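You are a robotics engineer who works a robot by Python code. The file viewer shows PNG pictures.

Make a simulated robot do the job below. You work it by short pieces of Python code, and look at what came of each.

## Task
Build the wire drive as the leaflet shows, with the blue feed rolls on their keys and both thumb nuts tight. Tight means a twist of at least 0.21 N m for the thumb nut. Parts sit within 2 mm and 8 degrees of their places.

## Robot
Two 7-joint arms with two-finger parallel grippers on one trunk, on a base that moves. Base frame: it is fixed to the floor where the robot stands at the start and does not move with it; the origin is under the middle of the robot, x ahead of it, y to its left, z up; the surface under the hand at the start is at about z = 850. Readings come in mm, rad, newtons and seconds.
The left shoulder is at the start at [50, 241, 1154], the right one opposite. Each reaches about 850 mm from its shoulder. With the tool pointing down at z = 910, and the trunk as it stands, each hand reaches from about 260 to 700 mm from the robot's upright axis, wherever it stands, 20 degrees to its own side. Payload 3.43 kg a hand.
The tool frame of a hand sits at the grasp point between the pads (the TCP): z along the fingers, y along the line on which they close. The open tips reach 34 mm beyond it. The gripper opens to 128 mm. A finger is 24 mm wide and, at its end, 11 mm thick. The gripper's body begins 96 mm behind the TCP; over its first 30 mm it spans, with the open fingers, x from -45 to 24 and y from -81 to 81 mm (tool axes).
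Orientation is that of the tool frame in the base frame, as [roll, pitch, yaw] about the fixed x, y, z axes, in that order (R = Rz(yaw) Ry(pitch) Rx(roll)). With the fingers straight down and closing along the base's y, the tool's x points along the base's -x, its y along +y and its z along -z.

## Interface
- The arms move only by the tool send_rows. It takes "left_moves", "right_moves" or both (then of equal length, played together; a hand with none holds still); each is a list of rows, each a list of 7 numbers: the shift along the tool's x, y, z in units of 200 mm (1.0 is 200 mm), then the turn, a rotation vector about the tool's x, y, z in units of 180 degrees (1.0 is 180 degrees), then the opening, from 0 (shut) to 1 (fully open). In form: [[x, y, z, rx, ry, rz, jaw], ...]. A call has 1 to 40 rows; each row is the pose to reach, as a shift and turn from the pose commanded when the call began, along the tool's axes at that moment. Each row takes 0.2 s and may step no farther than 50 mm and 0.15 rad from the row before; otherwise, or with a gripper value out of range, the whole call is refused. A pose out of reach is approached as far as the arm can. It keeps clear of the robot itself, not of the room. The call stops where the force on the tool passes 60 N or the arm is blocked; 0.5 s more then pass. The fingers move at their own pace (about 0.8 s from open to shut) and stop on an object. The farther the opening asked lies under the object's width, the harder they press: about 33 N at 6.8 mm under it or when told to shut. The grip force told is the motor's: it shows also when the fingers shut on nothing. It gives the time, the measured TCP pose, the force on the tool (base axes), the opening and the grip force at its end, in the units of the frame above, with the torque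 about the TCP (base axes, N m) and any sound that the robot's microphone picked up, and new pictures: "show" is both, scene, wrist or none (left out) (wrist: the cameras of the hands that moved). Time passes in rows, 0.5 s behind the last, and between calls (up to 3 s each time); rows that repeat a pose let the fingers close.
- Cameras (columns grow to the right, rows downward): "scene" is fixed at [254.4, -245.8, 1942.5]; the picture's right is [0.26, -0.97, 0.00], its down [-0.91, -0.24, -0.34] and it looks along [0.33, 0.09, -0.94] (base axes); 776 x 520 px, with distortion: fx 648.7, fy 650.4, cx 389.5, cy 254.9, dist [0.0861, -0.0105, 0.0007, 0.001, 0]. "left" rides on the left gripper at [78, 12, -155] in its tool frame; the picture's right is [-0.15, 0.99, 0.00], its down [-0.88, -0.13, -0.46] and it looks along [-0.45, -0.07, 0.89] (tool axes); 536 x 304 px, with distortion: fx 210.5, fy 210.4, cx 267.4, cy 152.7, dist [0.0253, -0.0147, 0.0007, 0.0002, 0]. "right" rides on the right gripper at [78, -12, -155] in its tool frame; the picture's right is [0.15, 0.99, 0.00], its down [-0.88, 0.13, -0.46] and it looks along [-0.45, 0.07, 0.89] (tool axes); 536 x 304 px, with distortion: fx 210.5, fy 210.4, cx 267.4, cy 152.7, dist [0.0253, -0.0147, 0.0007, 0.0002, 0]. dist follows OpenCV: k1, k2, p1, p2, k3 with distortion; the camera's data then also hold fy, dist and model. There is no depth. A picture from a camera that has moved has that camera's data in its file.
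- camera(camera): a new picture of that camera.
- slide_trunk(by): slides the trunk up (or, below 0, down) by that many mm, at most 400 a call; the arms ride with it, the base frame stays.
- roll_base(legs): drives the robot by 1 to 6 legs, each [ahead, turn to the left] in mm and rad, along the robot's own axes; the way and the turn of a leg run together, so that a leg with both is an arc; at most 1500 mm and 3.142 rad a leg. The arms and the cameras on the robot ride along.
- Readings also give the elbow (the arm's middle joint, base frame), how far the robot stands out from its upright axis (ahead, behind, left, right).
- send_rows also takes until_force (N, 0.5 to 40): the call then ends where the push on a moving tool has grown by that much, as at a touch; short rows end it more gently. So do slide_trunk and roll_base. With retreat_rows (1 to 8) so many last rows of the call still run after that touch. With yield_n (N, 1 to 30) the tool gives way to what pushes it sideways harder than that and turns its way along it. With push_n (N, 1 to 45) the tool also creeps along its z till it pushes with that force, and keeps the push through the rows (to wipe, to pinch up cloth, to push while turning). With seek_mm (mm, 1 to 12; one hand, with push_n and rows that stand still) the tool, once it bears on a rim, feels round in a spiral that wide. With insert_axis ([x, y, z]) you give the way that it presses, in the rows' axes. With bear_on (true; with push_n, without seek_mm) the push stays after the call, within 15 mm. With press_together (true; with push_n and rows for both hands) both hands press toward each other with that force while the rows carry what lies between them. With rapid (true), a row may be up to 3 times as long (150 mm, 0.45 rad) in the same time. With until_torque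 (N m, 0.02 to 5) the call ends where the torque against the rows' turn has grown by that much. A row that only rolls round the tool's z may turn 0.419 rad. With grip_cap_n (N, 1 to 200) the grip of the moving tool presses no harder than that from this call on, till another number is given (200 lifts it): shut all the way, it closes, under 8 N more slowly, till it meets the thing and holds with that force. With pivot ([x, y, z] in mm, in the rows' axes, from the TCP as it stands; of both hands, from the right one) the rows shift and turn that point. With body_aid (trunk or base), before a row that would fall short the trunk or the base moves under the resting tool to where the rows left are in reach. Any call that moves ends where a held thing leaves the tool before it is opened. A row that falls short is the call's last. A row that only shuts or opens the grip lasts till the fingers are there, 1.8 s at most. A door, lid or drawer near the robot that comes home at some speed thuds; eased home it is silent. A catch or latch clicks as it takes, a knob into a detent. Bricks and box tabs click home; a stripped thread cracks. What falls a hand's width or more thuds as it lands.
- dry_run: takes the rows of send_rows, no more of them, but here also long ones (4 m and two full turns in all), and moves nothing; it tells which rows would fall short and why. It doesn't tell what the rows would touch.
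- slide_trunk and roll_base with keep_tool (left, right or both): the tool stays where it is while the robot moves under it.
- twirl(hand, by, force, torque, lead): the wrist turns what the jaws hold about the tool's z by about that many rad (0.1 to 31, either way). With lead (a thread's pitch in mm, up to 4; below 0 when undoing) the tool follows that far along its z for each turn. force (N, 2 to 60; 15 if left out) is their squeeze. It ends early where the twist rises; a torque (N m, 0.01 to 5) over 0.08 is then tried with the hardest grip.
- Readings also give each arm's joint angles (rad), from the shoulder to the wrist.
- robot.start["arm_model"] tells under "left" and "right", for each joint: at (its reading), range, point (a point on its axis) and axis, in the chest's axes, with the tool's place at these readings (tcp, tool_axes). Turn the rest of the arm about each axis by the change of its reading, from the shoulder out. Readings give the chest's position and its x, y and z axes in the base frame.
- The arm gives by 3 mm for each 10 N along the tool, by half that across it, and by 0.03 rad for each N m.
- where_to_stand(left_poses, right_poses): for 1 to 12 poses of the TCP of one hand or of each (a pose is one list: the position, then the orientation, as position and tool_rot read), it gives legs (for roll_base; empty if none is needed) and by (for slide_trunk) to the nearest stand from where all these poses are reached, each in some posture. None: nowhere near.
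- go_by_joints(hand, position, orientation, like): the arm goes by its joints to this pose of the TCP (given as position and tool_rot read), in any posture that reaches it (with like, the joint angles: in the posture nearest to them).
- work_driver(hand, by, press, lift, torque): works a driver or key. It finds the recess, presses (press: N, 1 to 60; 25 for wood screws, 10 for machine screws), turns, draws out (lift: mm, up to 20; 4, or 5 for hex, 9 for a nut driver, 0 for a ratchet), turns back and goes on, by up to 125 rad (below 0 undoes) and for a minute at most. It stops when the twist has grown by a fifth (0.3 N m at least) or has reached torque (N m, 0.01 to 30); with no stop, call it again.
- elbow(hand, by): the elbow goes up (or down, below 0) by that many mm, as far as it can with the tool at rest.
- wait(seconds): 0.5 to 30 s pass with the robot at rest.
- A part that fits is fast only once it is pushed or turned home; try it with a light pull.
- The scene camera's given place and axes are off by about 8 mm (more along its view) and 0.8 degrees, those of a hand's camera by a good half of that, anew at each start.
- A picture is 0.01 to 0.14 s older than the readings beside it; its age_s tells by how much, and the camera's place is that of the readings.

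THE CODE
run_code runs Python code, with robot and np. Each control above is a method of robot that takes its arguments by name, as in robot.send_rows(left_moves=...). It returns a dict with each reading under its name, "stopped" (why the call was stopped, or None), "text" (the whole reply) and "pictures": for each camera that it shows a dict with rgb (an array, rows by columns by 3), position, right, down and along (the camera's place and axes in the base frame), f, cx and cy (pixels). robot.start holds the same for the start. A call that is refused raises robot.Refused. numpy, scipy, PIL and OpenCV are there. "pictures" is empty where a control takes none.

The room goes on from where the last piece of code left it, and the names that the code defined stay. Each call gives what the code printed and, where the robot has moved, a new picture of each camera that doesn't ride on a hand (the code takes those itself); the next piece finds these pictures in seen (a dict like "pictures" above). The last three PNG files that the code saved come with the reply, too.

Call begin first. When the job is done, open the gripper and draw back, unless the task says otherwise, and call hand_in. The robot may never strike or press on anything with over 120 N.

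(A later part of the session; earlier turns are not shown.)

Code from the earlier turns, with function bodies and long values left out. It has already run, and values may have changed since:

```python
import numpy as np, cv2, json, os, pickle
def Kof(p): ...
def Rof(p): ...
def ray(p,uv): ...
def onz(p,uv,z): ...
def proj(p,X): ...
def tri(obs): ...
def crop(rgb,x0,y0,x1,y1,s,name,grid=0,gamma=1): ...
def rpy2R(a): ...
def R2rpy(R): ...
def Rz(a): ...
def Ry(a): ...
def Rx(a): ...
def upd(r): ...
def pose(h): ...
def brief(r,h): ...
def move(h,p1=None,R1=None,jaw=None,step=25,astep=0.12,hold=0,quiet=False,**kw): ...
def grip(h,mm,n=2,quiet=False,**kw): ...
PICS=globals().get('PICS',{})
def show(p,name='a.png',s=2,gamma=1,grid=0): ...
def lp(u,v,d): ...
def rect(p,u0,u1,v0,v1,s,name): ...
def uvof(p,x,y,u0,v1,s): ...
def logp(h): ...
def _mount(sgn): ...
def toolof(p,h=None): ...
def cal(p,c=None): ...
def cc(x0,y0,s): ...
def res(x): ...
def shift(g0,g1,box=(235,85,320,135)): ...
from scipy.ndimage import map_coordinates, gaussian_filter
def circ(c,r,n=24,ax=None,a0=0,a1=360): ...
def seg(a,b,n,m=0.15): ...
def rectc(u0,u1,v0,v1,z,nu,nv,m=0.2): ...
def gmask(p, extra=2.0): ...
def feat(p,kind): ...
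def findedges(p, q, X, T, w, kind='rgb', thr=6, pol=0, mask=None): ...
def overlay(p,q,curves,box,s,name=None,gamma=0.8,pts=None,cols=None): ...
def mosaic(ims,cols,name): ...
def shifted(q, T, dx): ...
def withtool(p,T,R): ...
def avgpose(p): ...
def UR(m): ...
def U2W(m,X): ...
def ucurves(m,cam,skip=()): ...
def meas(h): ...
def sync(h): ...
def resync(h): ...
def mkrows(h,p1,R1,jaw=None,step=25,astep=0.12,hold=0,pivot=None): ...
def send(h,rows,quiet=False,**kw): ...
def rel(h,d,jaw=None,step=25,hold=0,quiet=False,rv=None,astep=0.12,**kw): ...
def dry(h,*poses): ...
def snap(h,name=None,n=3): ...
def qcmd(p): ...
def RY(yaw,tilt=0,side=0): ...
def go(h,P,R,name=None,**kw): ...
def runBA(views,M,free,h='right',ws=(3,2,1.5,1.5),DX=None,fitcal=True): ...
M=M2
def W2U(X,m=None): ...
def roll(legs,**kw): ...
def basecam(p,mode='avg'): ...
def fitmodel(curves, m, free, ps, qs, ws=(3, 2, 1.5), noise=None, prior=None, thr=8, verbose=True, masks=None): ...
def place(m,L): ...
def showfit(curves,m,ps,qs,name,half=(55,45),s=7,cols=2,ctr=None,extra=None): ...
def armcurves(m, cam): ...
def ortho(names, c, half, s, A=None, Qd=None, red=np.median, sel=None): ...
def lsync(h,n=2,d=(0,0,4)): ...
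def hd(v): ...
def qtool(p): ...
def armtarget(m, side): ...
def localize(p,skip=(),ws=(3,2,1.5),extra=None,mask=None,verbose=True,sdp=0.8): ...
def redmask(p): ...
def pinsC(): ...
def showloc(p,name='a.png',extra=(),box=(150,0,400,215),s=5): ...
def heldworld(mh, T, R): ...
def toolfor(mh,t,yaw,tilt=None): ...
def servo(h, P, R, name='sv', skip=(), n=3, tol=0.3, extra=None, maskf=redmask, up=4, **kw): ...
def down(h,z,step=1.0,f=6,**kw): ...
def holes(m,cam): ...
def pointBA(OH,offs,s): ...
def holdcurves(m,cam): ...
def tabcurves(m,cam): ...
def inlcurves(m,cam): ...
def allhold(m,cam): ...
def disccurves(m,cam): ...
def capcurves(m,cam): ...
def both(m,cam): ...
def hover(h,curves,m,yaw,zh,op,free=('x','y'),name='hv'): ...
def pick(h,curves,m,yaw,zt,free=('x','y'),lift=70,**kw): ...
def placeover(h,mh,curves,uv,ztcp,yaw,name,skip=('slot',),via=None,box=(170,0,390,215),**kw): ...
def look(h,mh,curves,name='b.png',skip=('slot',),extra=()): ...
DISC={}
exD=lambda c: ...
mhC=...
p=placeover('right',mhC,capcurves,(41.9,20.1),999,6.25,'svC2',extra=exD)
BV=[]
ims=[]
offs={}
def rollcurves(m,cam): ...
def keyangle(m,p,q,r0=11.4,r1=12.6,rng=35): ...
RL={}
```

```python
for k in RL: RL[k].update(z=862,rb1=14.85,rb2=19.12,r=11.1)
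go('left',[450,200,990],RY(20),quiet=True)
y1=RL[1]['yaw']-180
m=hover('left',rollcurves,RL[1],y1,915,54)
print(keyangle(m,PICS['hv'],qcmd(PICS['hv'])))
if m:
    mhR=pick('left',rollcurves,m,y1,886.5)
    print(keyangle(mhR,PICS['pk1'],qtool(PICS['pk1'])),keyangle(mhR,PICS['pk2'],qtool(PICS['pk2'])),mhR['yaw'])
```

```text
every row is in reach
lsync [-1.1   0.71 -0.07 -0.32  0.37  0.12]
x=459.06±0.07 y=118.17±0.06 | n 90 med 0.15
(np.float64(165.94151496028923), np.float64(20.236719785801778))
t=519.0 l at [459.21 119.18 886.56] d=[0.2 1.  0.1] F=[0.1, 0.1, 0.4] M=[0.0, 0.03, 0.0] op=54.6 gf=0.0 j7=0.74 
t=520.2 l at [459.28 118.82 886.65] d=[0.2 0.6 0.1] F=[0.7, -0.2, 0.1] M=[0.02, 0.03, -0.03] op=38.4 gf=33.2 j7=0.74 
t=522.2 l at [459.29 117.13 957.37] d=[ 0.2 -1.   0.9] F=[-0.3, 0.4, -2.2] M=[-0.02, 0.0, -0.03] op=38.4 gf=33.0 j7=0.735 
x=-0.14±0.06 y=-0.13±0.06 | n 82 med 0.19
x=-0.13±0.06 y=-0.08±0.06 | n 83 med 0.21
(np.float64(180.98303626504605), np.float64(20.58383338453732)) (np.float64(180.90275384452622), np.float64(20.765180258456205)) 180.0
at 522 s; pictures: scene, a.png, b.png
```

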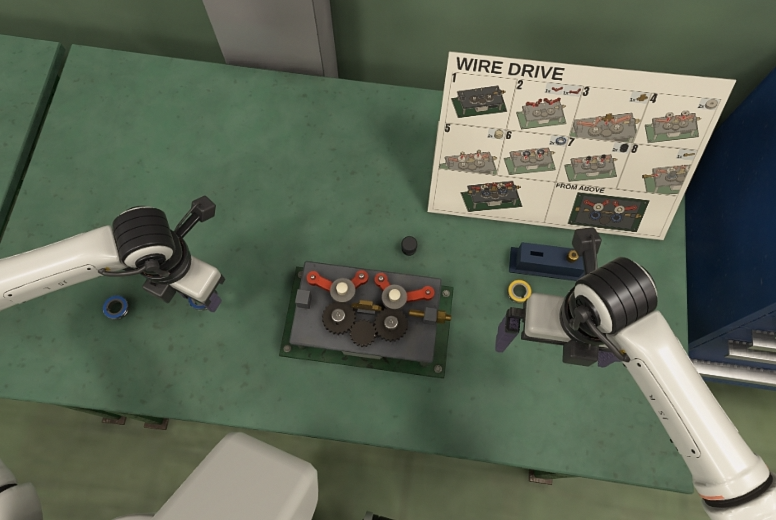

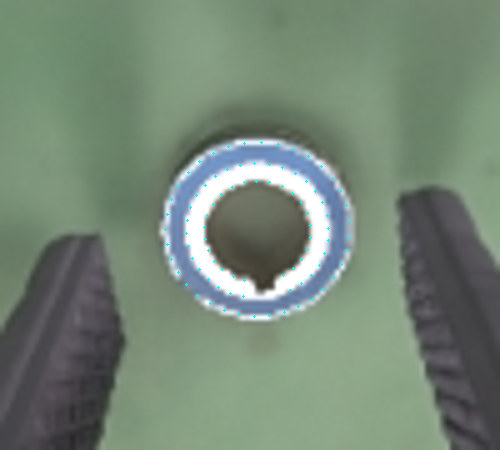

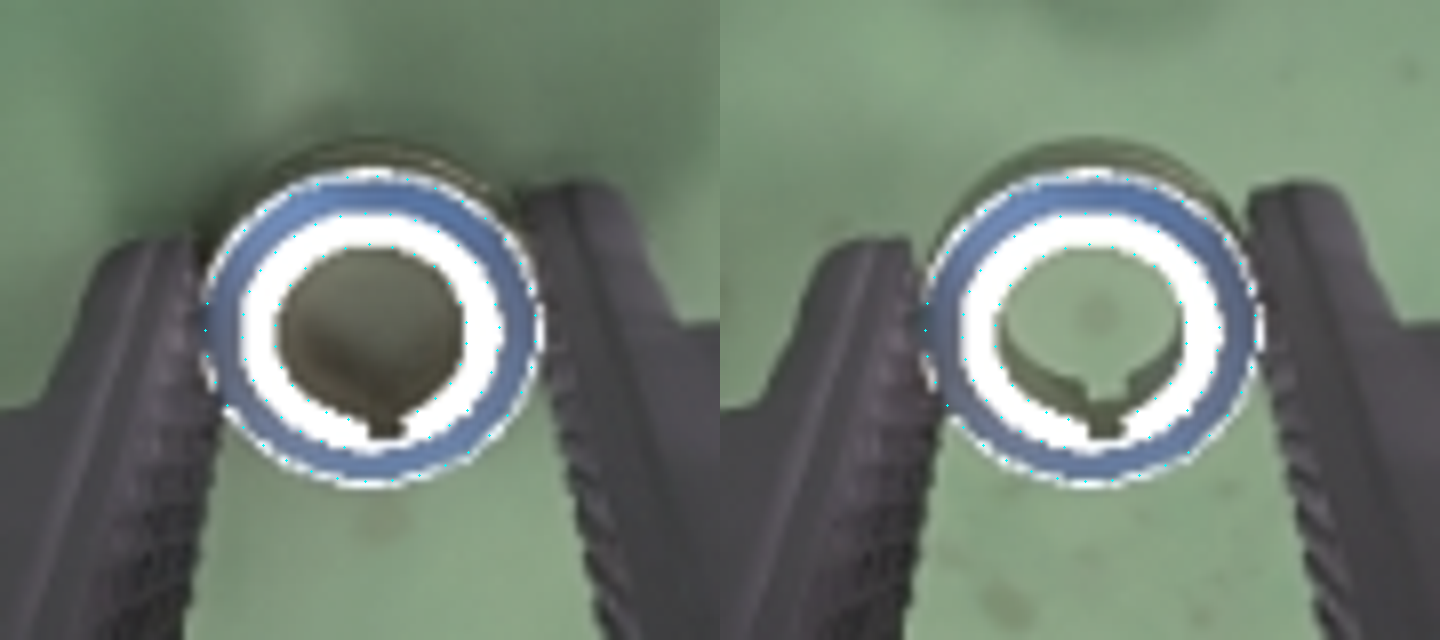

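```python
mhR['yaw']=180.5
p=placeover('left',mhR,rollcurves,(42.07,-20.85),992,6.25-0.5,'svR',skip=('slot','sR'),extra=lambda c:disccurves(DISC[-1],c)[:1])
if p is not None:
    r=down('left',968,0.8,6); look('left',mhR,rollcurves,skip=('slot','sR'))
```

```text
every row is in reach
t=527.9 l at [ 490.16 -191.46  990.69] d=[ 1.3 -0.9 -1.3] F=[0.0, -0.9, -0.2] M=[0.01, 0.01, 0.0] op=38.4 gf=33.5 j7=1.374 
  servo err [ 1.15 -1.15 -1.33] [0.25 0.04 0.04]
  servo err [ 0.07 -0.52 -0.15] [0.31 0.12 0.03]
  servo err [-0.78  0.08  0.48] [-0.2  -0.01  0.  ]
  servo err [-0.6   0.41 -0.57] [-0.19 -0.03  0.04]
t=538.0 l at [ 488.72 -190.36  973.87] d=[-0.1  0.2  5.9] F=[0.2, 0.0, -0.1] M=[0.01, 0.02, -0.01] op=38.4 gf=32.6 j7=1.388 LINE stopped in row 28 (left hand): the force on the tool changed by as much as was asked; the commanded pose now lies on the row's line, as far along as the tool got
loc [ 488.81 -190.27  973.43] dx [ 0.09  0.1  -0.44] n 97 med 0.2 vs cmd [-0.02  0.33 -0.44] [-0.03 -0.12  0.06]
held at [ 41.75 -20.79 948.93]
at 538 s; pictures: scene, a.png, b.png
```

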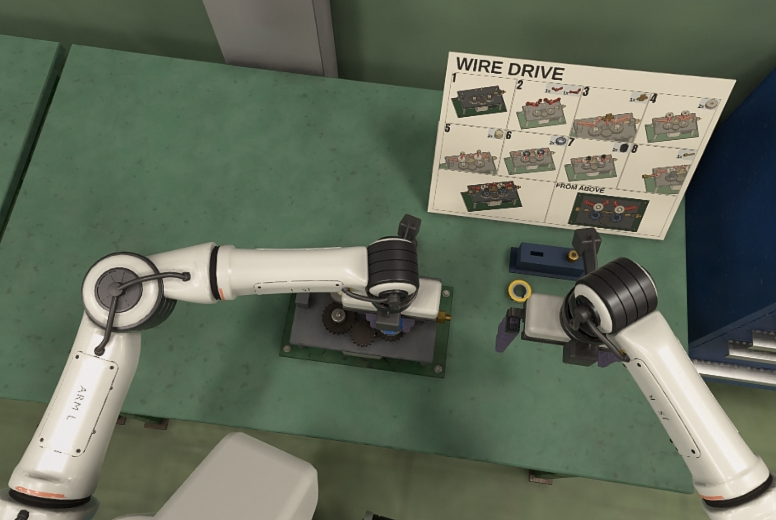

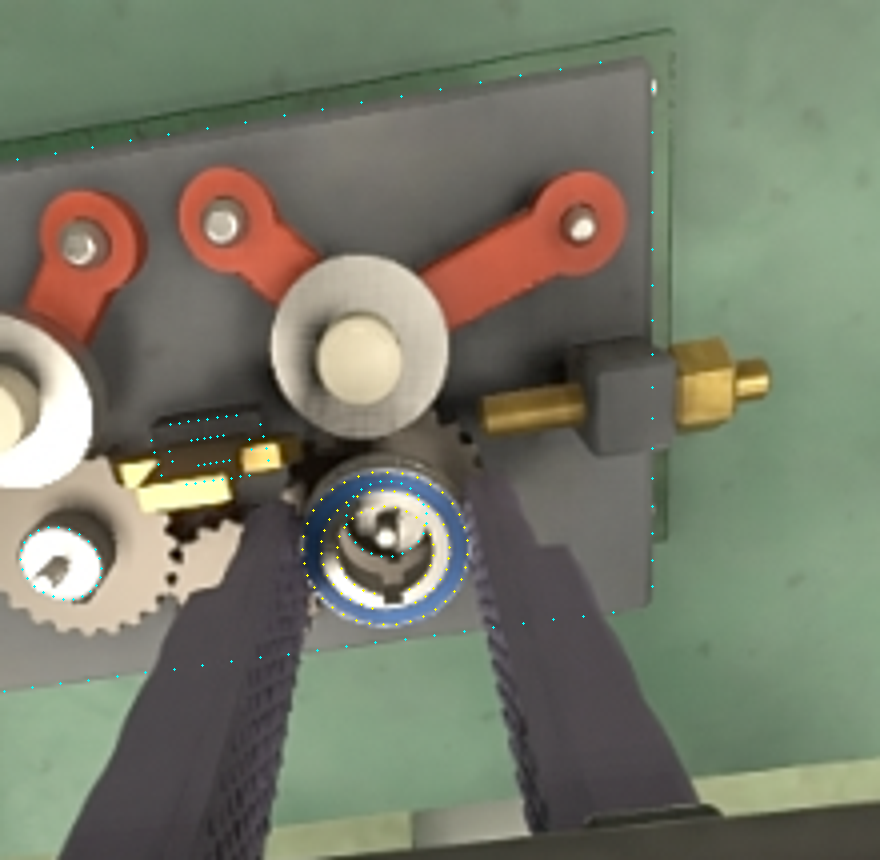

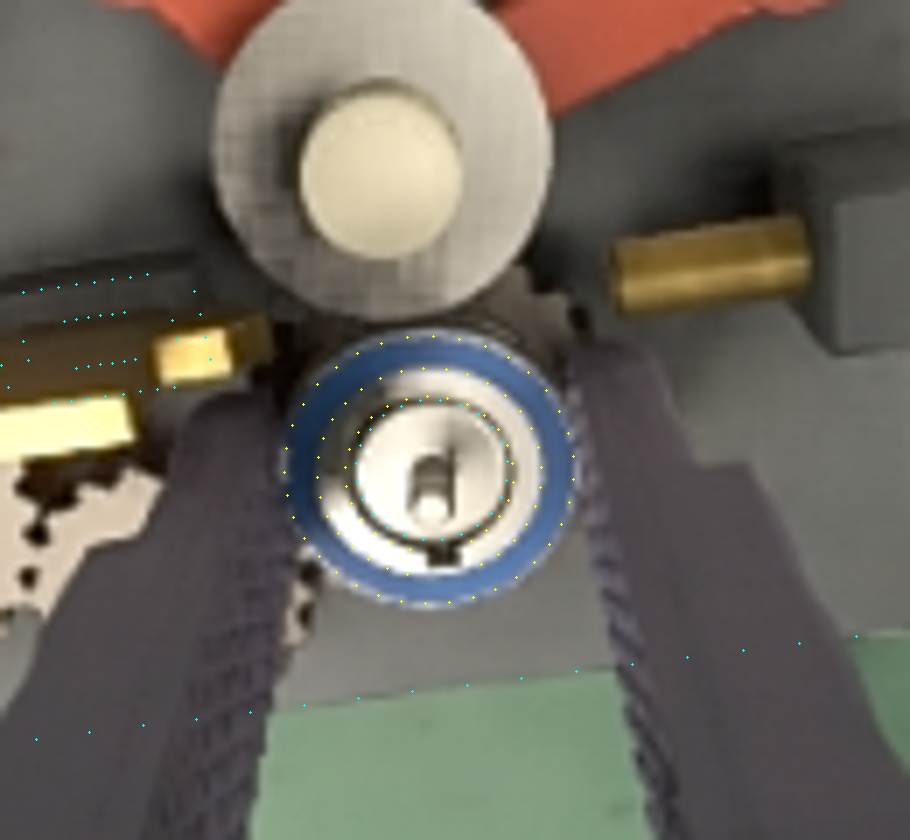

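```python
r=down('left',967,0.8,12)
grip('left',46,2); rel('left',[0,0,30],step=6); rel('left',[0,0,45],quiet=True)
y2=RL[2]['yaw']-180
go('left',[440,200,1030],RY(-30),quiet=True)
m=hover('left',rollcurves,RL[2],y2,920,54)
print(keyangle(m,PICS['hv'],qcmd(PICS['hv'])))
if m:
    mhR=pick('left',rollcurves,m,y2,886.5)
    print(keyangle(mhR,PICS['pk1'],qtool(PICS['pk1'])),keyangle(mhR,PICS['pk2'],qtool(PICS['pk2'])),mhR['yaw'])
```

```text
t=540.4 l at [ 488.59 -190.37  973.86] d=[-0.2  0.2  6.9] F=[-0.6, 0.4, -0.1] M=[0.03, -0.04, 0.0] op=38.4 gf=32.8 j7=1.389 LINE stopped in row 9 (left hand): the force on the tool changed by as much as was asked; the commanded pose now lies on the row's line, as far along as the tool got
t=541.4 l at [ 488.66 -190.36  973.83] d=[-0.2  0.2 -0. ] F=[-0.8, -0.1, -1.2] M=[-0.02, 0.0, -0.01] op=46.6 gf=0.2 j7=1.388 
t=542.8 l at [ 489.22 -190.03 1003.32] d=[ 0.4  0.6 -0.5] F=[0.2, -0.2, 0.4] M=[-0.02, -0.01, -0.03] op=46.6 gf=0.1 j7=1.375 
every row is in reach
lsync [ 0.46  1.19 -0.34  0.17 -0.32 -0.1 ]
x=424.69±0.06 y=275.43±0.06 | n 90 med 0.09
(np.float64(126.5137925026239), np.float64(21.92511600956096))
t=554.5 l at [424.5  274.98 887.23] d=[-0.2 -0.4  0.7] F=[0.8, -0.1, -0.1] M=[-0.01, 0.01, -0.03] op=54.3 gf=0.1 j7=-0.407 
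t=555.7 l at [424.52 274.92 886.99] d=[-0.2 -0.5  0.5] F=[0.1, 0.0, 0.4] M=[0.0, -0.01, -0.02] op=38.5 gf=32.7 j7=-0.407 
t=557.6 l at [424.19 274.57 958.6 ] d=[-0.5 -0.9  2.1] F=[0.1, -0.9, -0.5] M=[-0.01, 0.01, 0.01] op=38.5 gf=32.8 j7=-0.407 
x=-0.40±0.06 y=-0.17±0.06 | n 83 med 0.15
x=-0.41±0.06 y=-0.20±0.07 | n 73 med 0.12
(np.float64(180.75782924265152), np.float64(23.062628086514756)) (np.float64(179.12188881486327), np.float64(26.333021268603147)) 180.0
at 558 s; pictures: scene, a.png, b.png
```

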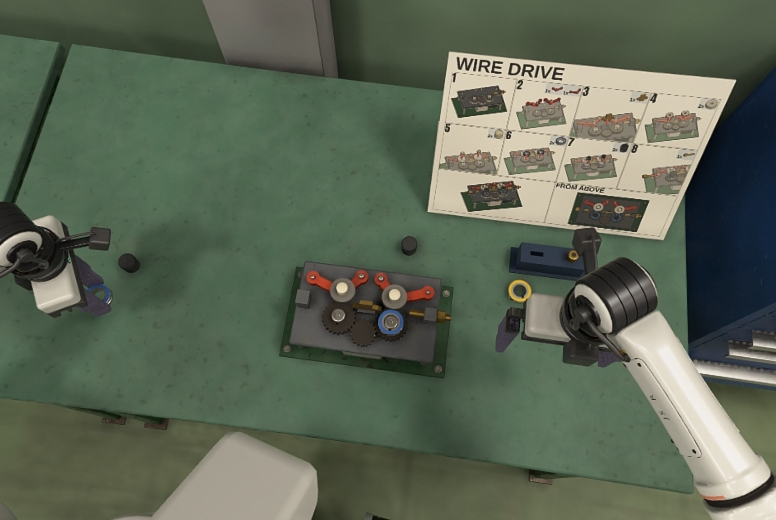

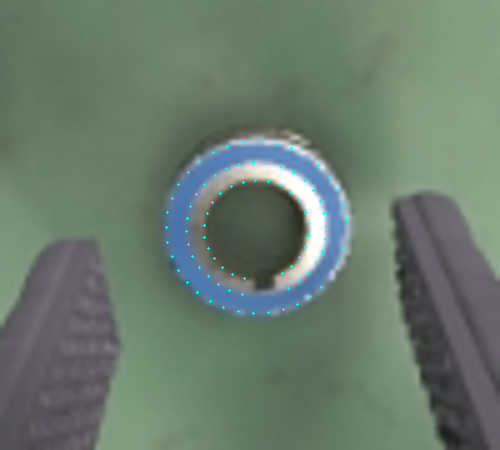

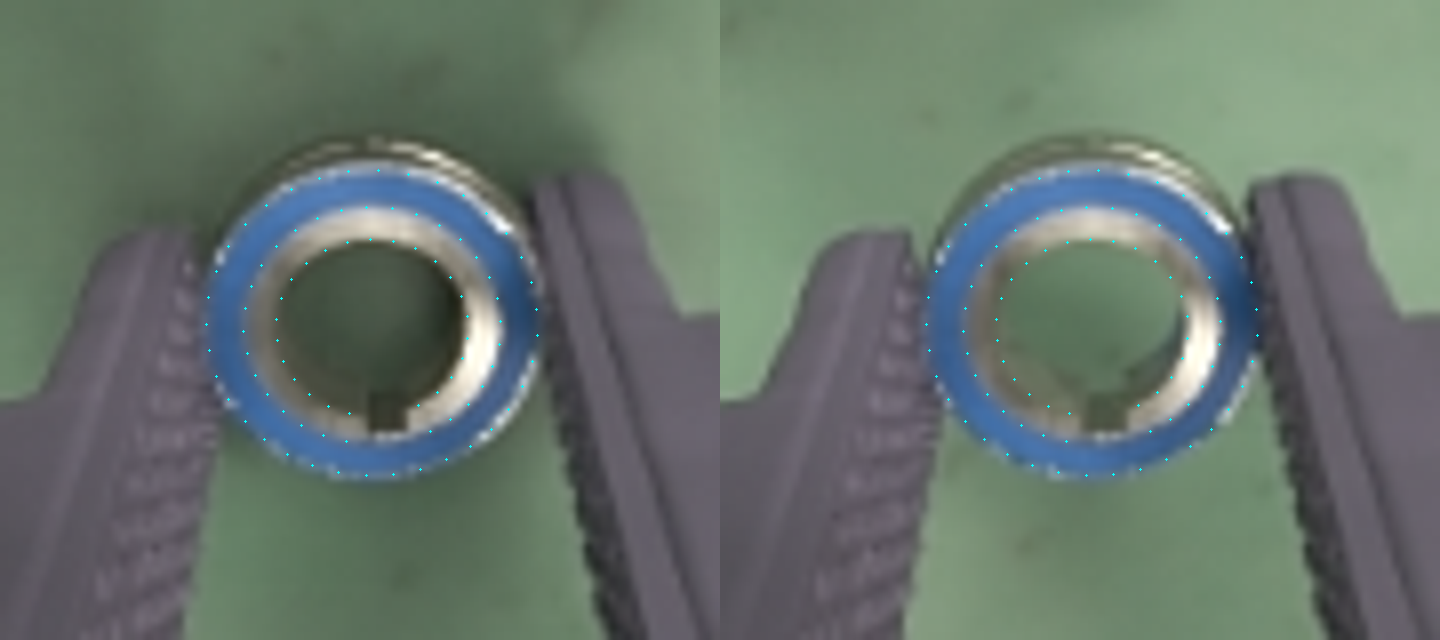

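```python
mhR['yaw']=180.4
p=placeover('left',mhR,rollcurves,(-42.07,-20.85),992,6.25-0.4,'svR2',skip=('slot','sL','sR'),extra=exD)
if p is not None:
    r=down('left',968,0.8,6); look('left',mhR,rollcurves,skip=('slot','sR','sL'))
```

```text
every row is in reach
t=564.1 l at [ 480.08 -106.32  993.09] d=[0.1 0.5 1.1] F=[0.3, 0.2, -1.0] M=[-0.01, 0.01, 0.02] op=38.5 gf=33.2 j7=1.396 
  servo err [-0.06 -0.35  0.17] [-0.16 -0.11 -0.02]
  servo err [0.14 0.18 0.65] [-0.19 -0.12  0.02]
t=571.9 l at [ 479.98 -106.99  974.06] d=[ 0.  -0.2  6.1] F=[-0.6, -0.3, 0.6] M=[-0.01, -0.01, -0.04] op=38.5 gf=32.4 j7=1.4 LINE stopped in row 29 (left hand): the force on the tool changed by as much as was asked; the commanded pose now lies on the row's line, as far along as the tool got
loc [ 480.55 -106.69  973.4 ] dx [ 0.57  0.3  -0.66] n 76 med 0.16 vs cmd [ 0.61  0.12 -0.66] [-0.14 -0.05 -0.01]
held at [-42.06 -20.21 948.9 ]
at 572 s; pictures: scene, a.png, b.png
```

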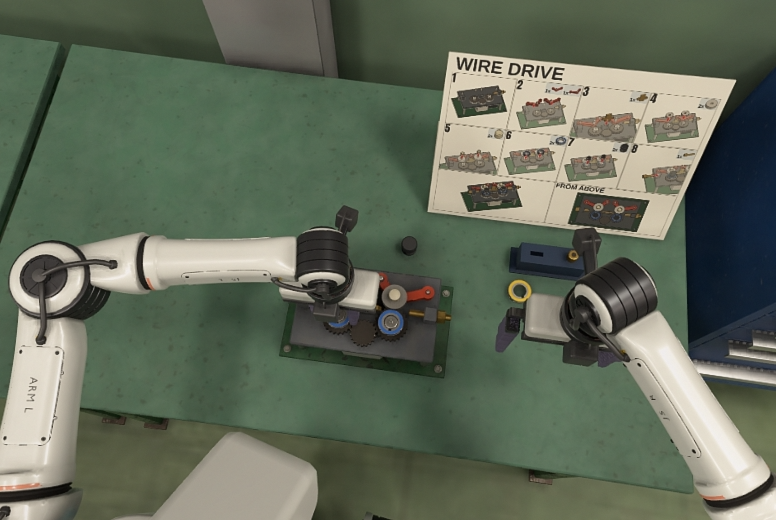

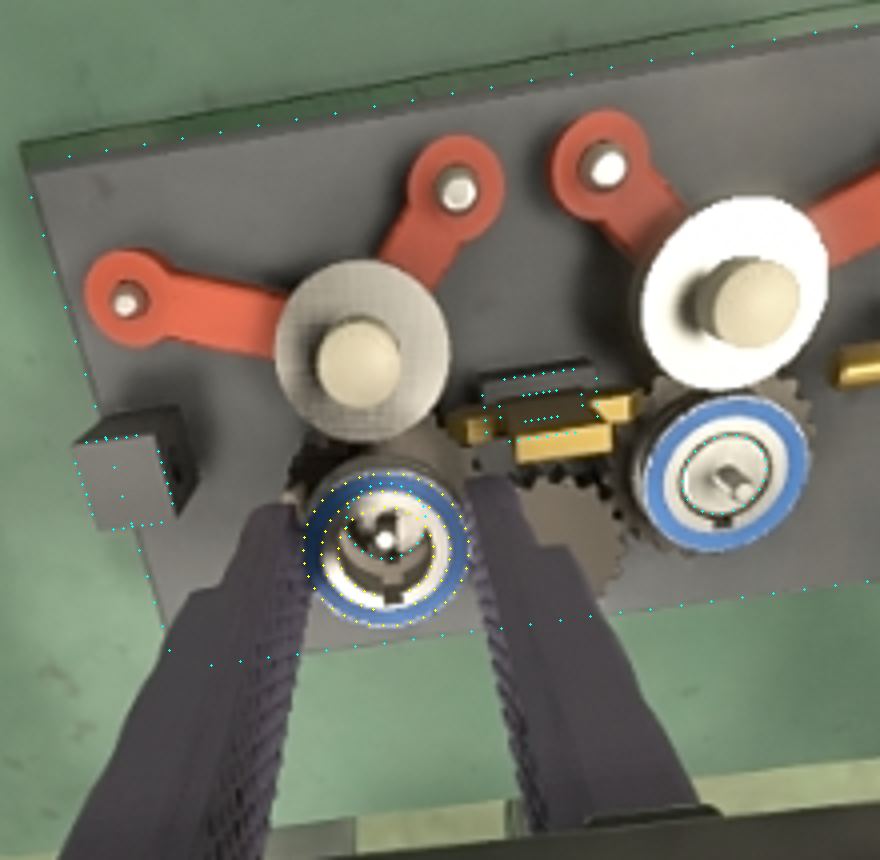

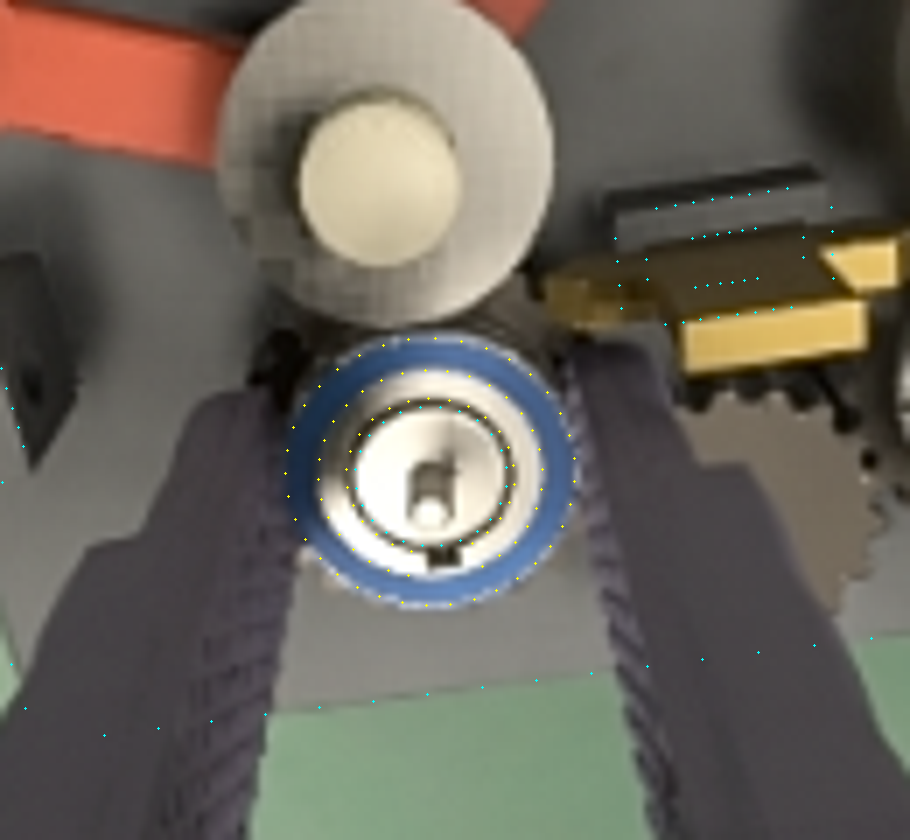

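```python
r=down('left',967,0.8,12)
grip('left',46,2); rel('left',[0,0,30],step=6); rel('left',[0,0,10],jaw=128,quiet=True)
NV=[]
for n,Pu,R in [('n3',[0,-30,1012],RY(6)),('n4',[-10,-20,1012],RY(-84)),('n5',[-30,-20,1012],RY(70))]:
    P=U2W(M,Pu)
    if dry('left',(P,R)):
        p=go('left',P,R,n,hold=1,quiet=True); localize(p,skip=('slot','sL','sR'),mask=redmask(p),extra=exD); NV.append(n)
ps=[PICS[n] for n in NV]; qs=[p['q'] for p in ps]; ROLL={}
for s in(-1,1):
    c_=U2W(M,[s*42,-20.7,949])
    mm,_=fitmodel(lambda m,c:rollcurves(m,c)[:2],dict(RL[1],x=c_[0],y=c_[1],z=c_[2],yaw=186.25),['x','y','z'],ps,qs,verbose=False); ROLL[s]=mm; print(W2U([mm['x'],mm['y'],mm['z']]),[round(keyangle(mm,p,q)[0],1) for p,q in zip(ps,qs)])
showfit(lambda m,c:rollcurves(ROLL[-1],c)[:2]+rollcurves(ROLL[1],c)[:2],None,ps,qs,'c.png',half=(65,65),s=4,cols=3,extra=[U2W(M,circ((s*42.07,-20.7,960),3,12)[0]) for s in(-1,1)])
go('left',[480,150,1030],RY(6),quiet=True)
TV=[]
for n,P,R in [('t0',[470,280,945],RY(0)),('t1',[545,280,935],RY(0,-25)),('t2',[500,235,945],RY(-90)),('t3',[500,320,935],RY(80,-25))]:
    if dry('left',(P,R)): go('left',P,R,n,hold=1,quiet=True); TV.append(n)
ims=[];offs={}
for n in TV:
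    q=basecam(PICS[n])[0]; u=proj(q,[502,279,865]).round().astype(int); b=np.maximum(u-[25,25],0); offs[n]=tuple(b)
    ims.append(crop(PICS[n]['rgb'],b[0],b[1],b[0]+50,b[1]+50,8,None,gamma=0.5))
mosaic(ims,4,'a.png')
```

```text
t=574.2 l at [ 479.97 -106.94  974.02] d=[ 0.  -0.1  7. ] F=[0.0, -0.5, 0.5] M=[0.0, -0.01, -0.01] op=38.5 gf=33.0 j7=1.4 LINE stopped in row 9 (left hand): the force on the tool changed by as much as was asked; the commanded pose now lies on the row's line, as far along as the tool got
t=575.0 l at [ 479.97 -106.93  974.07] d=[ 0.  -0.1  0.1] F=[0.7, -0.1, 0.4] M=[0.01, 0.02, -0.01] op=46.7 gf=0.0 j7=1.4 
t=576.4 l at [ 480.23 -107.47 1004.57] d=[ 0.3 -0.7  0.5] F=[-0.4, 0.4, -0.5] M=[0.03, 0.01, -0.02] op=46.7 gf=0.1 j7=1.391 
every row is in reach
loc [ 475.43 -149.51 1011.09] dx [-0.2  -0.87 -0.01] n 131 med 0.2 vs cmd [ 0.4   0.36 -0.91] [ 0.11  0.12 -0.12]
every row is in reach
loc [ 485.03 -138.59 1011.18] dx [-0.37  0.87 -0.28] n 121 med 0.22 vs cmd [ 1.15  0.25 -0.82] [-0.04  0.35 -0.01]
every row is in reach
loc [ 482.11 -119.25 1010.89] dx [ 0.3  -0.69  0.02] n 128 med 0.21 vs cmd [ 0.41 -0.28 -1.11] [0.06 0.15 0.12]
[-42.15 -20.37 949.05] [np.float64(186.3), np.float64(186.2), np.float64(185.2)]
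[ 41.72 -20.89 949.16] [np.float64(185.9), np.float64(188.6), np.float64(185.8)]
every row is in reach
every row is in reach
every row is in reach
every row is in reach
at 602 s; pictures: scene, c.png, a.png
```

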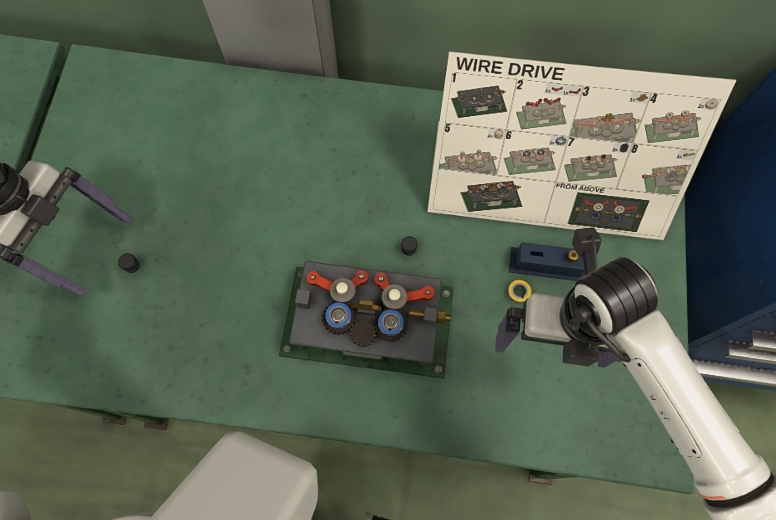

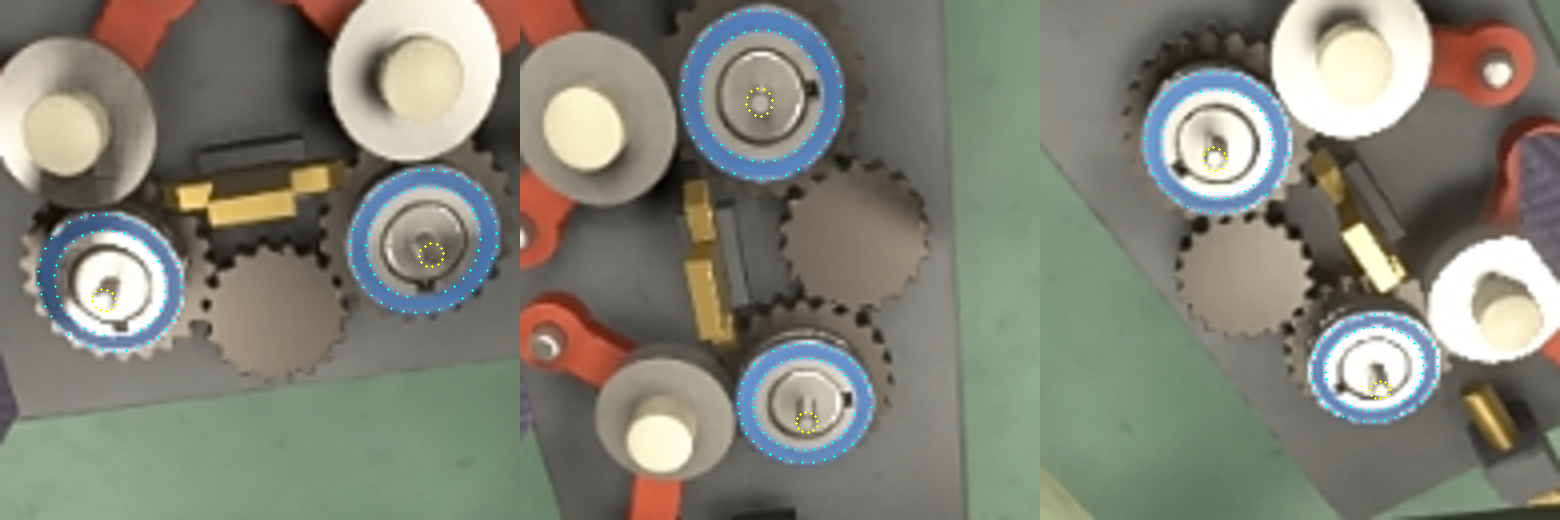

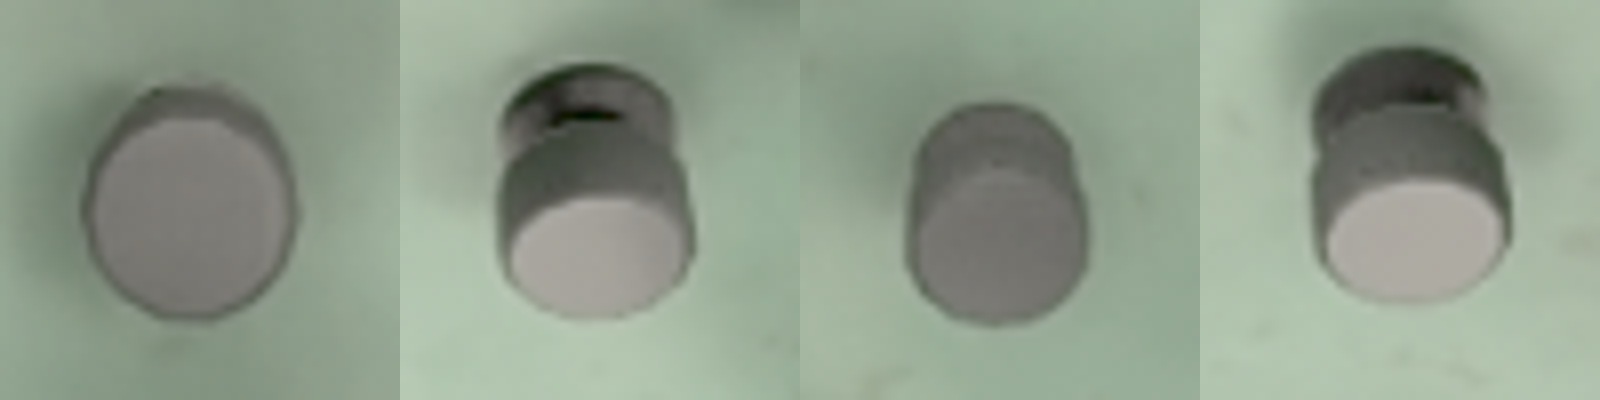

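```python
ps=[PICS[n] for n in TV]; qs=[basecam(p)[0] for p in ps]
ctr={'t0':(189,218),'t1':(197,258),'t2':(198,247),'t3':(215,241)}
X,e=tri([(q,cc(*offs[n],8)(*ctr[n])) for q,n in zip(qs,TV)]); print(X,e)
def nutcurves(m,cam):
    a=hd(cam-[m['x'],m['y'],0])-m.get('yaw',0)
    return place(m,[(circ((0,0,-m['ch']),m['R'],26,a0=a+85,a1=a+275),'g',1),(circ((0,0,-m['H']),m['Rf'],12,a0=a-50,a1=a+50),'g',1),(circ((0,0,0),m['Rt'],12,a0=a-70,a1=a+70),'l',-1)])
mN=dict(x=X[0],y=X[1],z=X[2],R=13,ch=1,H=X[2]-850.5,Rf=13,Rt=12)
mN,qs=fitmodel(nutcurves,mN,['x','y','z','R','Rt','Rf','H','ch'],ps,qs,noise=0.55,ws=(2,1.5,1.5),thr=3,prior=dict(ch=0.5,H=1.0))
showfit(nutcurves,mN,ps,qs,'a.png',half=(25,25),s=8,cols=4,extra=[circ((mN['x'],mN['y'],mN['z']-16),mN['R'],30)[0]])
```

```text
[502.81 280.66 875.57] [0.26 0.39 0.03 0.51]
x=502.84±0.32 y=280.61±0.30 z=876.20±0.56 R=12.66±0.09 Rt=12.47±0.13 Rf=11.44±0.21 H=26.45±0.37 ch=1.01±0.25 | n 200 med 0.11
at 602 s; pictures: a.png
```

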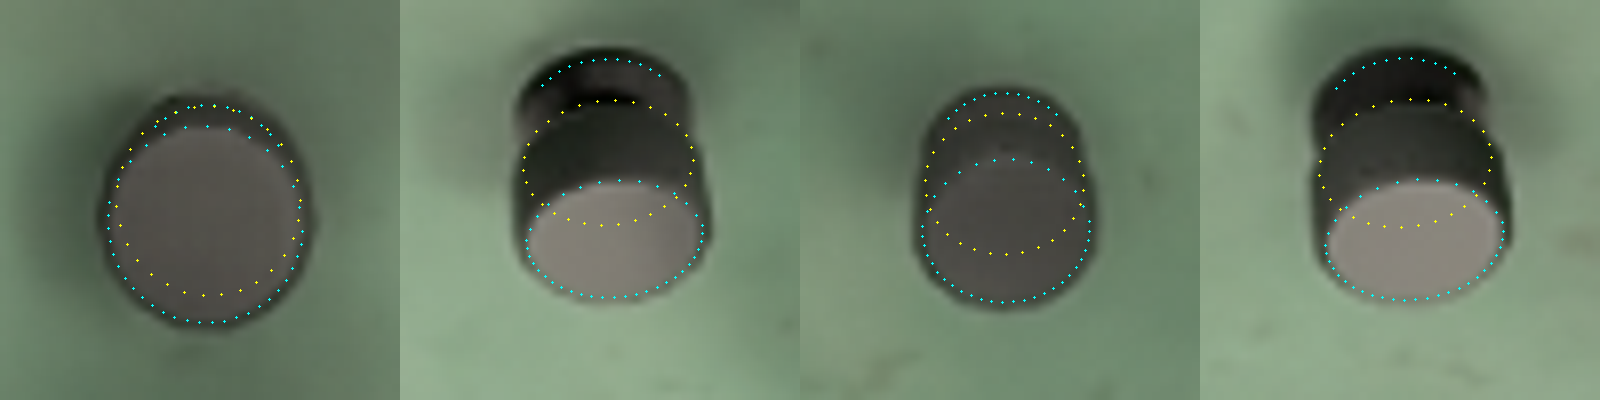

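```python
def nutcurves(m,cam):
    a=hd(cam-[m['x'],m['y'],0])-m.get('yaw',0)
    return place(m,[(circ((0,0,-m['ch']),m['R'],26,a0=a+85,a1=a+275),'l',1),(circ((0,0,-m['H']),m['Rf'],12,a0=a-50,a1=a+50),'l',1),(circ((0,0,0),m['Rt'],12,a0=a-70,a1=a+70),'l',-1)])
mN.update(R=14,Rf=14,ch=1.5,H=26,z=876)
mN,qs=fitmodel(nutcurves,mN,['x','y','z','R','Rt','Rf','H','ch'],ps,[basecam(p)[0] for p in ps],noise=0.55,ws=(2,1.5,1.5),thr=3,prior=dict(ch=0.5,H=1.0))
showfit(nutcurves,mN,ps,qs,'a.png',half=(25,25),s=8,cols=4,extra=[circ((mN['x'],mN['y'],mN['z']-14),mN['R'],30)[0]])
```

```text
x=502.92±0.32 y=280.68±0.30 z=876.34±0.55 R=14.12±0.09 Rt=12.46±0.13 Rf=13.24±0.18 H=27.04±0.34 ch=1.03±0.25 | n 200 med 0.08
at 602 s; pictures: a.png
```

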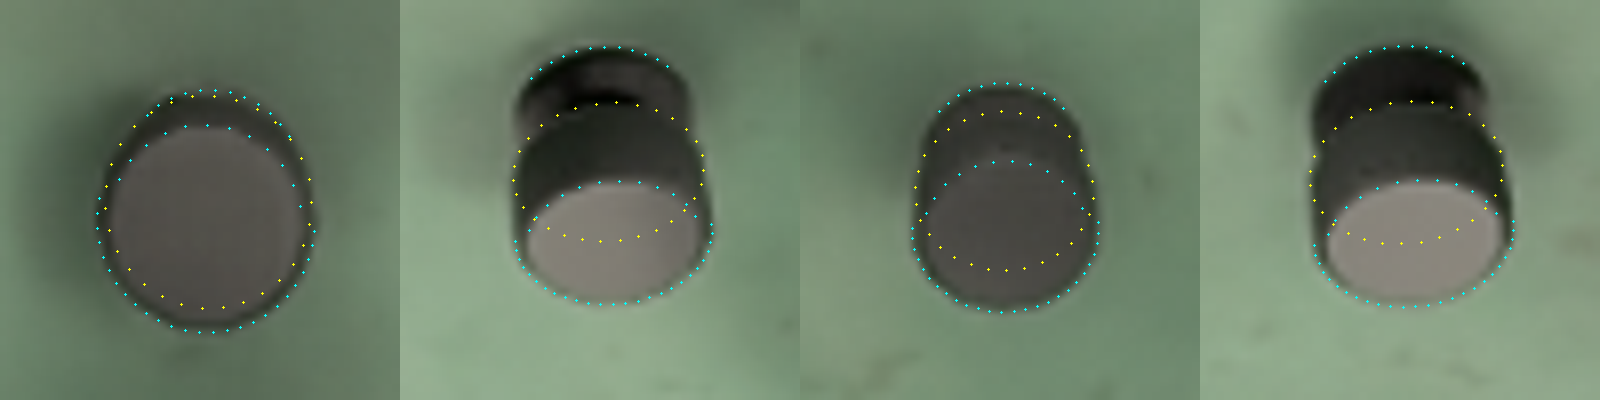

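```python
mN.update(z=876.2,H=26.6)
go('left',[503,281,960],RY(6),quiet=True)
m=hover('left',nutcurves,mN,6.25,925,42)
if m: mhN=pick('left',nutcurves,m,6.25,896.7)
```

```text
every row is in reach
lsync [-0.37 -0.57 -0.23 -0.03 -0.13  0.09]
x=502.90±0.09 y=280.29±0.10 | n 39 med 0.11
t=611.5 l at [503.01 280.63 895.55] d=[ 0.1  0.3 -1.2] F=[-0.9, 0.3, -0.7] M=[-0.02, 0.0, 0.05] op=42.3 gf=0.1 j7=0.531 
t=612.5 l at [503.06 280.54 895.4 ] d=[ 0.2  0.2 -1.3] F=[0.1, -0.2, 0.3] M=[0.01, 0.0, 0.01] op=27.4 gf=33.2 j7=0.531 
t=614.5 l at [503.18 280.8  967.44] d=[0.3 0.5 0.7] F=[-0.3, 0.1, -0.2] M=[-0.01, -0.01, 0.0] op=27.4 gf=32.7 j7=0.532 
x=-0.75±0.09 y=-0.14±0.11 | n 32 med 0.14
x=-0.75±0.09 y=-0.15±0.12 | n 31 med 0.12
at 614 s; pictures: scene, a.png, b.png
```

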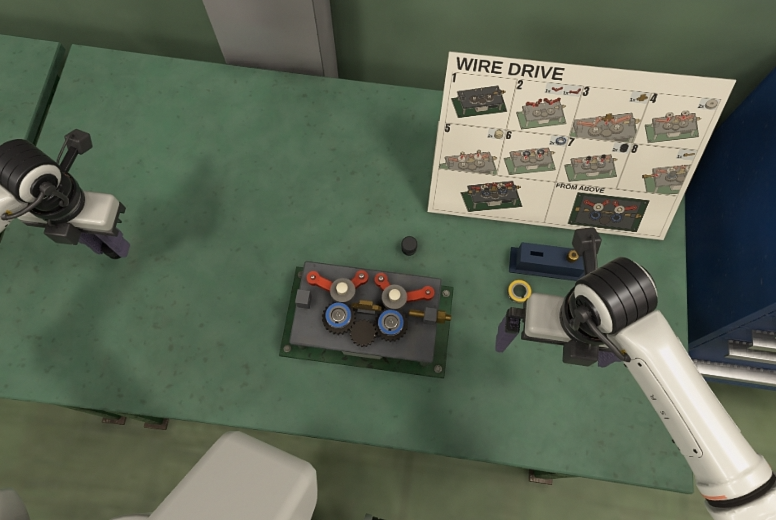

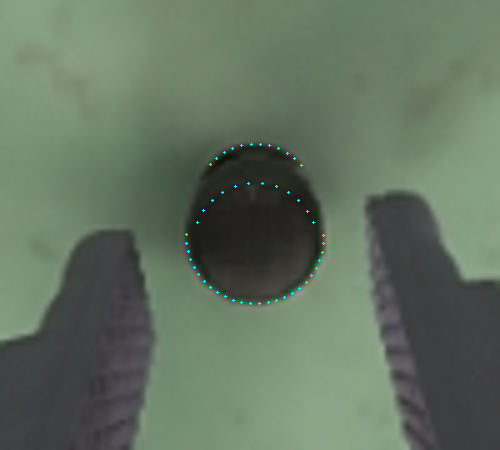

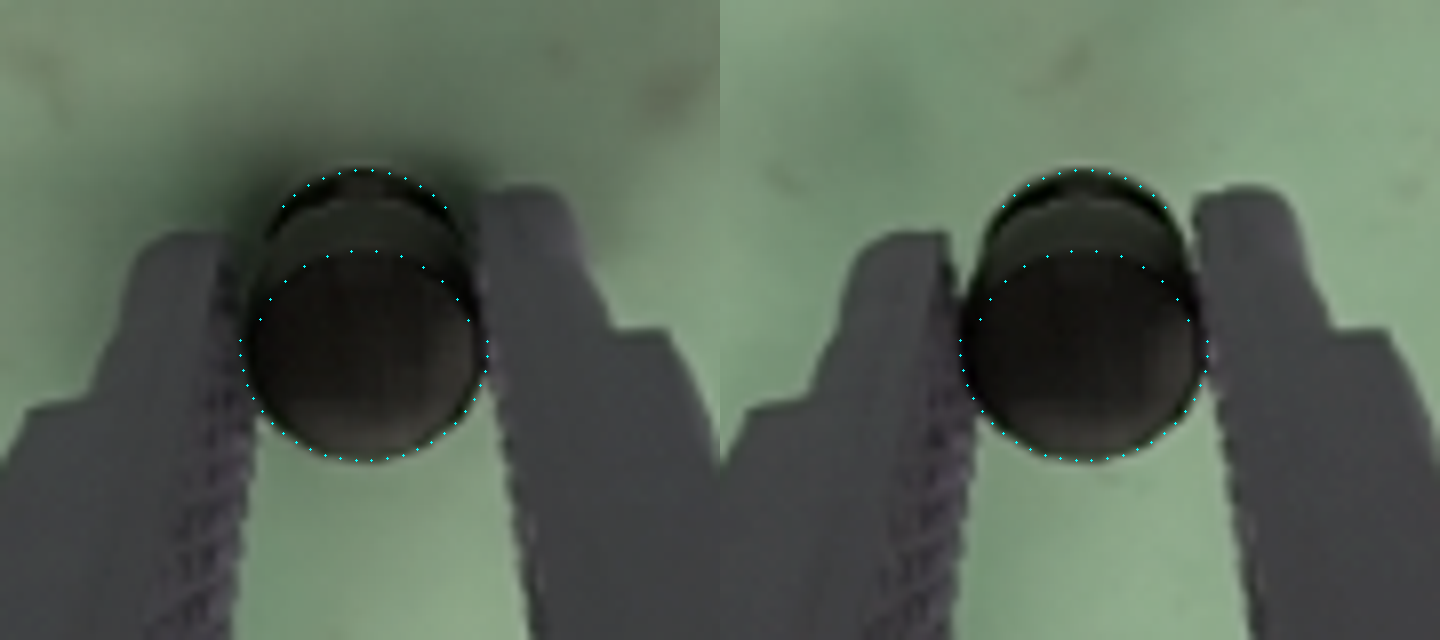

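```python
mhN.update(x=-0.55,y=-0.14,z=-20.1,yaw=0)
exAll=lambda c:exD(c)+rollcurves(ROLL[-1],c)[:2]+rollcurves(ROLL[1],c)[:2]
p=placeover('left',mhN,lambda m,c:[(circ((m['x'],m['y'],m['z']-1),14,30)[0],)],(-42.1,-20.6),1012,70,'svN',skip=('slot','sL','sR'),extra=exAll)
if p is not None:
    r=down('left',997,0.6,3); print(r['text'].split('\n')[-8:])
    p=snap('left','look'); localize(p,skip=('slot','sL','sR'),extra=exAll,mask=redmask(p)); w=heldworld(mhN,p['T'],p['Rt']); print(W2U([w['x'],w['y'],w['z']-26.1]))
    crop(p['rgb'],205,70,335,190,7,'b.png',gamma=0.7)
```

```text
every row is in reach
t=620.8 l at [ 480.78 -105.76 1010.24] d=[ 0.9  0.7 -1.8] F=[0.2, 0.3, -0.3] M=[0.02, 0.0, 0.02] op=27.4 gf=32.7 j7=2.496 
  servo err [ 0.68  0.75 -0.9 ] [-0.12  0.44 -0.16]
  servo err [ 0.75  0.25 -0.05] [ 0.07  0.01 -0.18]
  servo err [-0.22  0.08  0.32] [ 0.03 -0.02 -0.17]
t=629.4 l at [ 480.24 -106.6   998.67] d=[ 0.4 -0.2  1.7] F=[0.0, 0.3, 1.2] M=[-0.01, -0.01, -0.01] op=27.4 gf=32.5 j7=2.51 LINE stopped in row 26 (left hand): the force on the tool changed by as much as was asked; the commanded pose now lies on the row's line, as far along as the tool got
['right_elbow: [250.3, -608.9, 1267.0]', "left joints allow a turn about the tool's z of: [5.411, -0.524]", 'trunk travel left (down, up): [-337.0, 64.0]', 'robot x, y, heading: [30.9, -129.9, -0.01]', 'stands out: [551.0, 280.0, 368.0, 545.0]', 'chest position: [30.1, -132.0, 1165.4]', 'chest axes: [[1.0, -0.0073, 0.0], [0.0073, 1.0, 0.0], [0.0, 0.0, 1.0]]', "stopped in row 26 (left hand): the force on the tool changed by as much as was asked; the commanded pose now lies on the row's line, as far along as the tool got"]
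loc [ 479.68 -106.65  998.65] dx [-0.56 -0.05 -0.02] n 128 med 0.21 vs cmd [-0.17 -0.21 -0.02] [-0.06  0.04 -0.17]
[-41.89 -20.81 952.45]
at 629 s; pictures: scene, a.png, b.png
```

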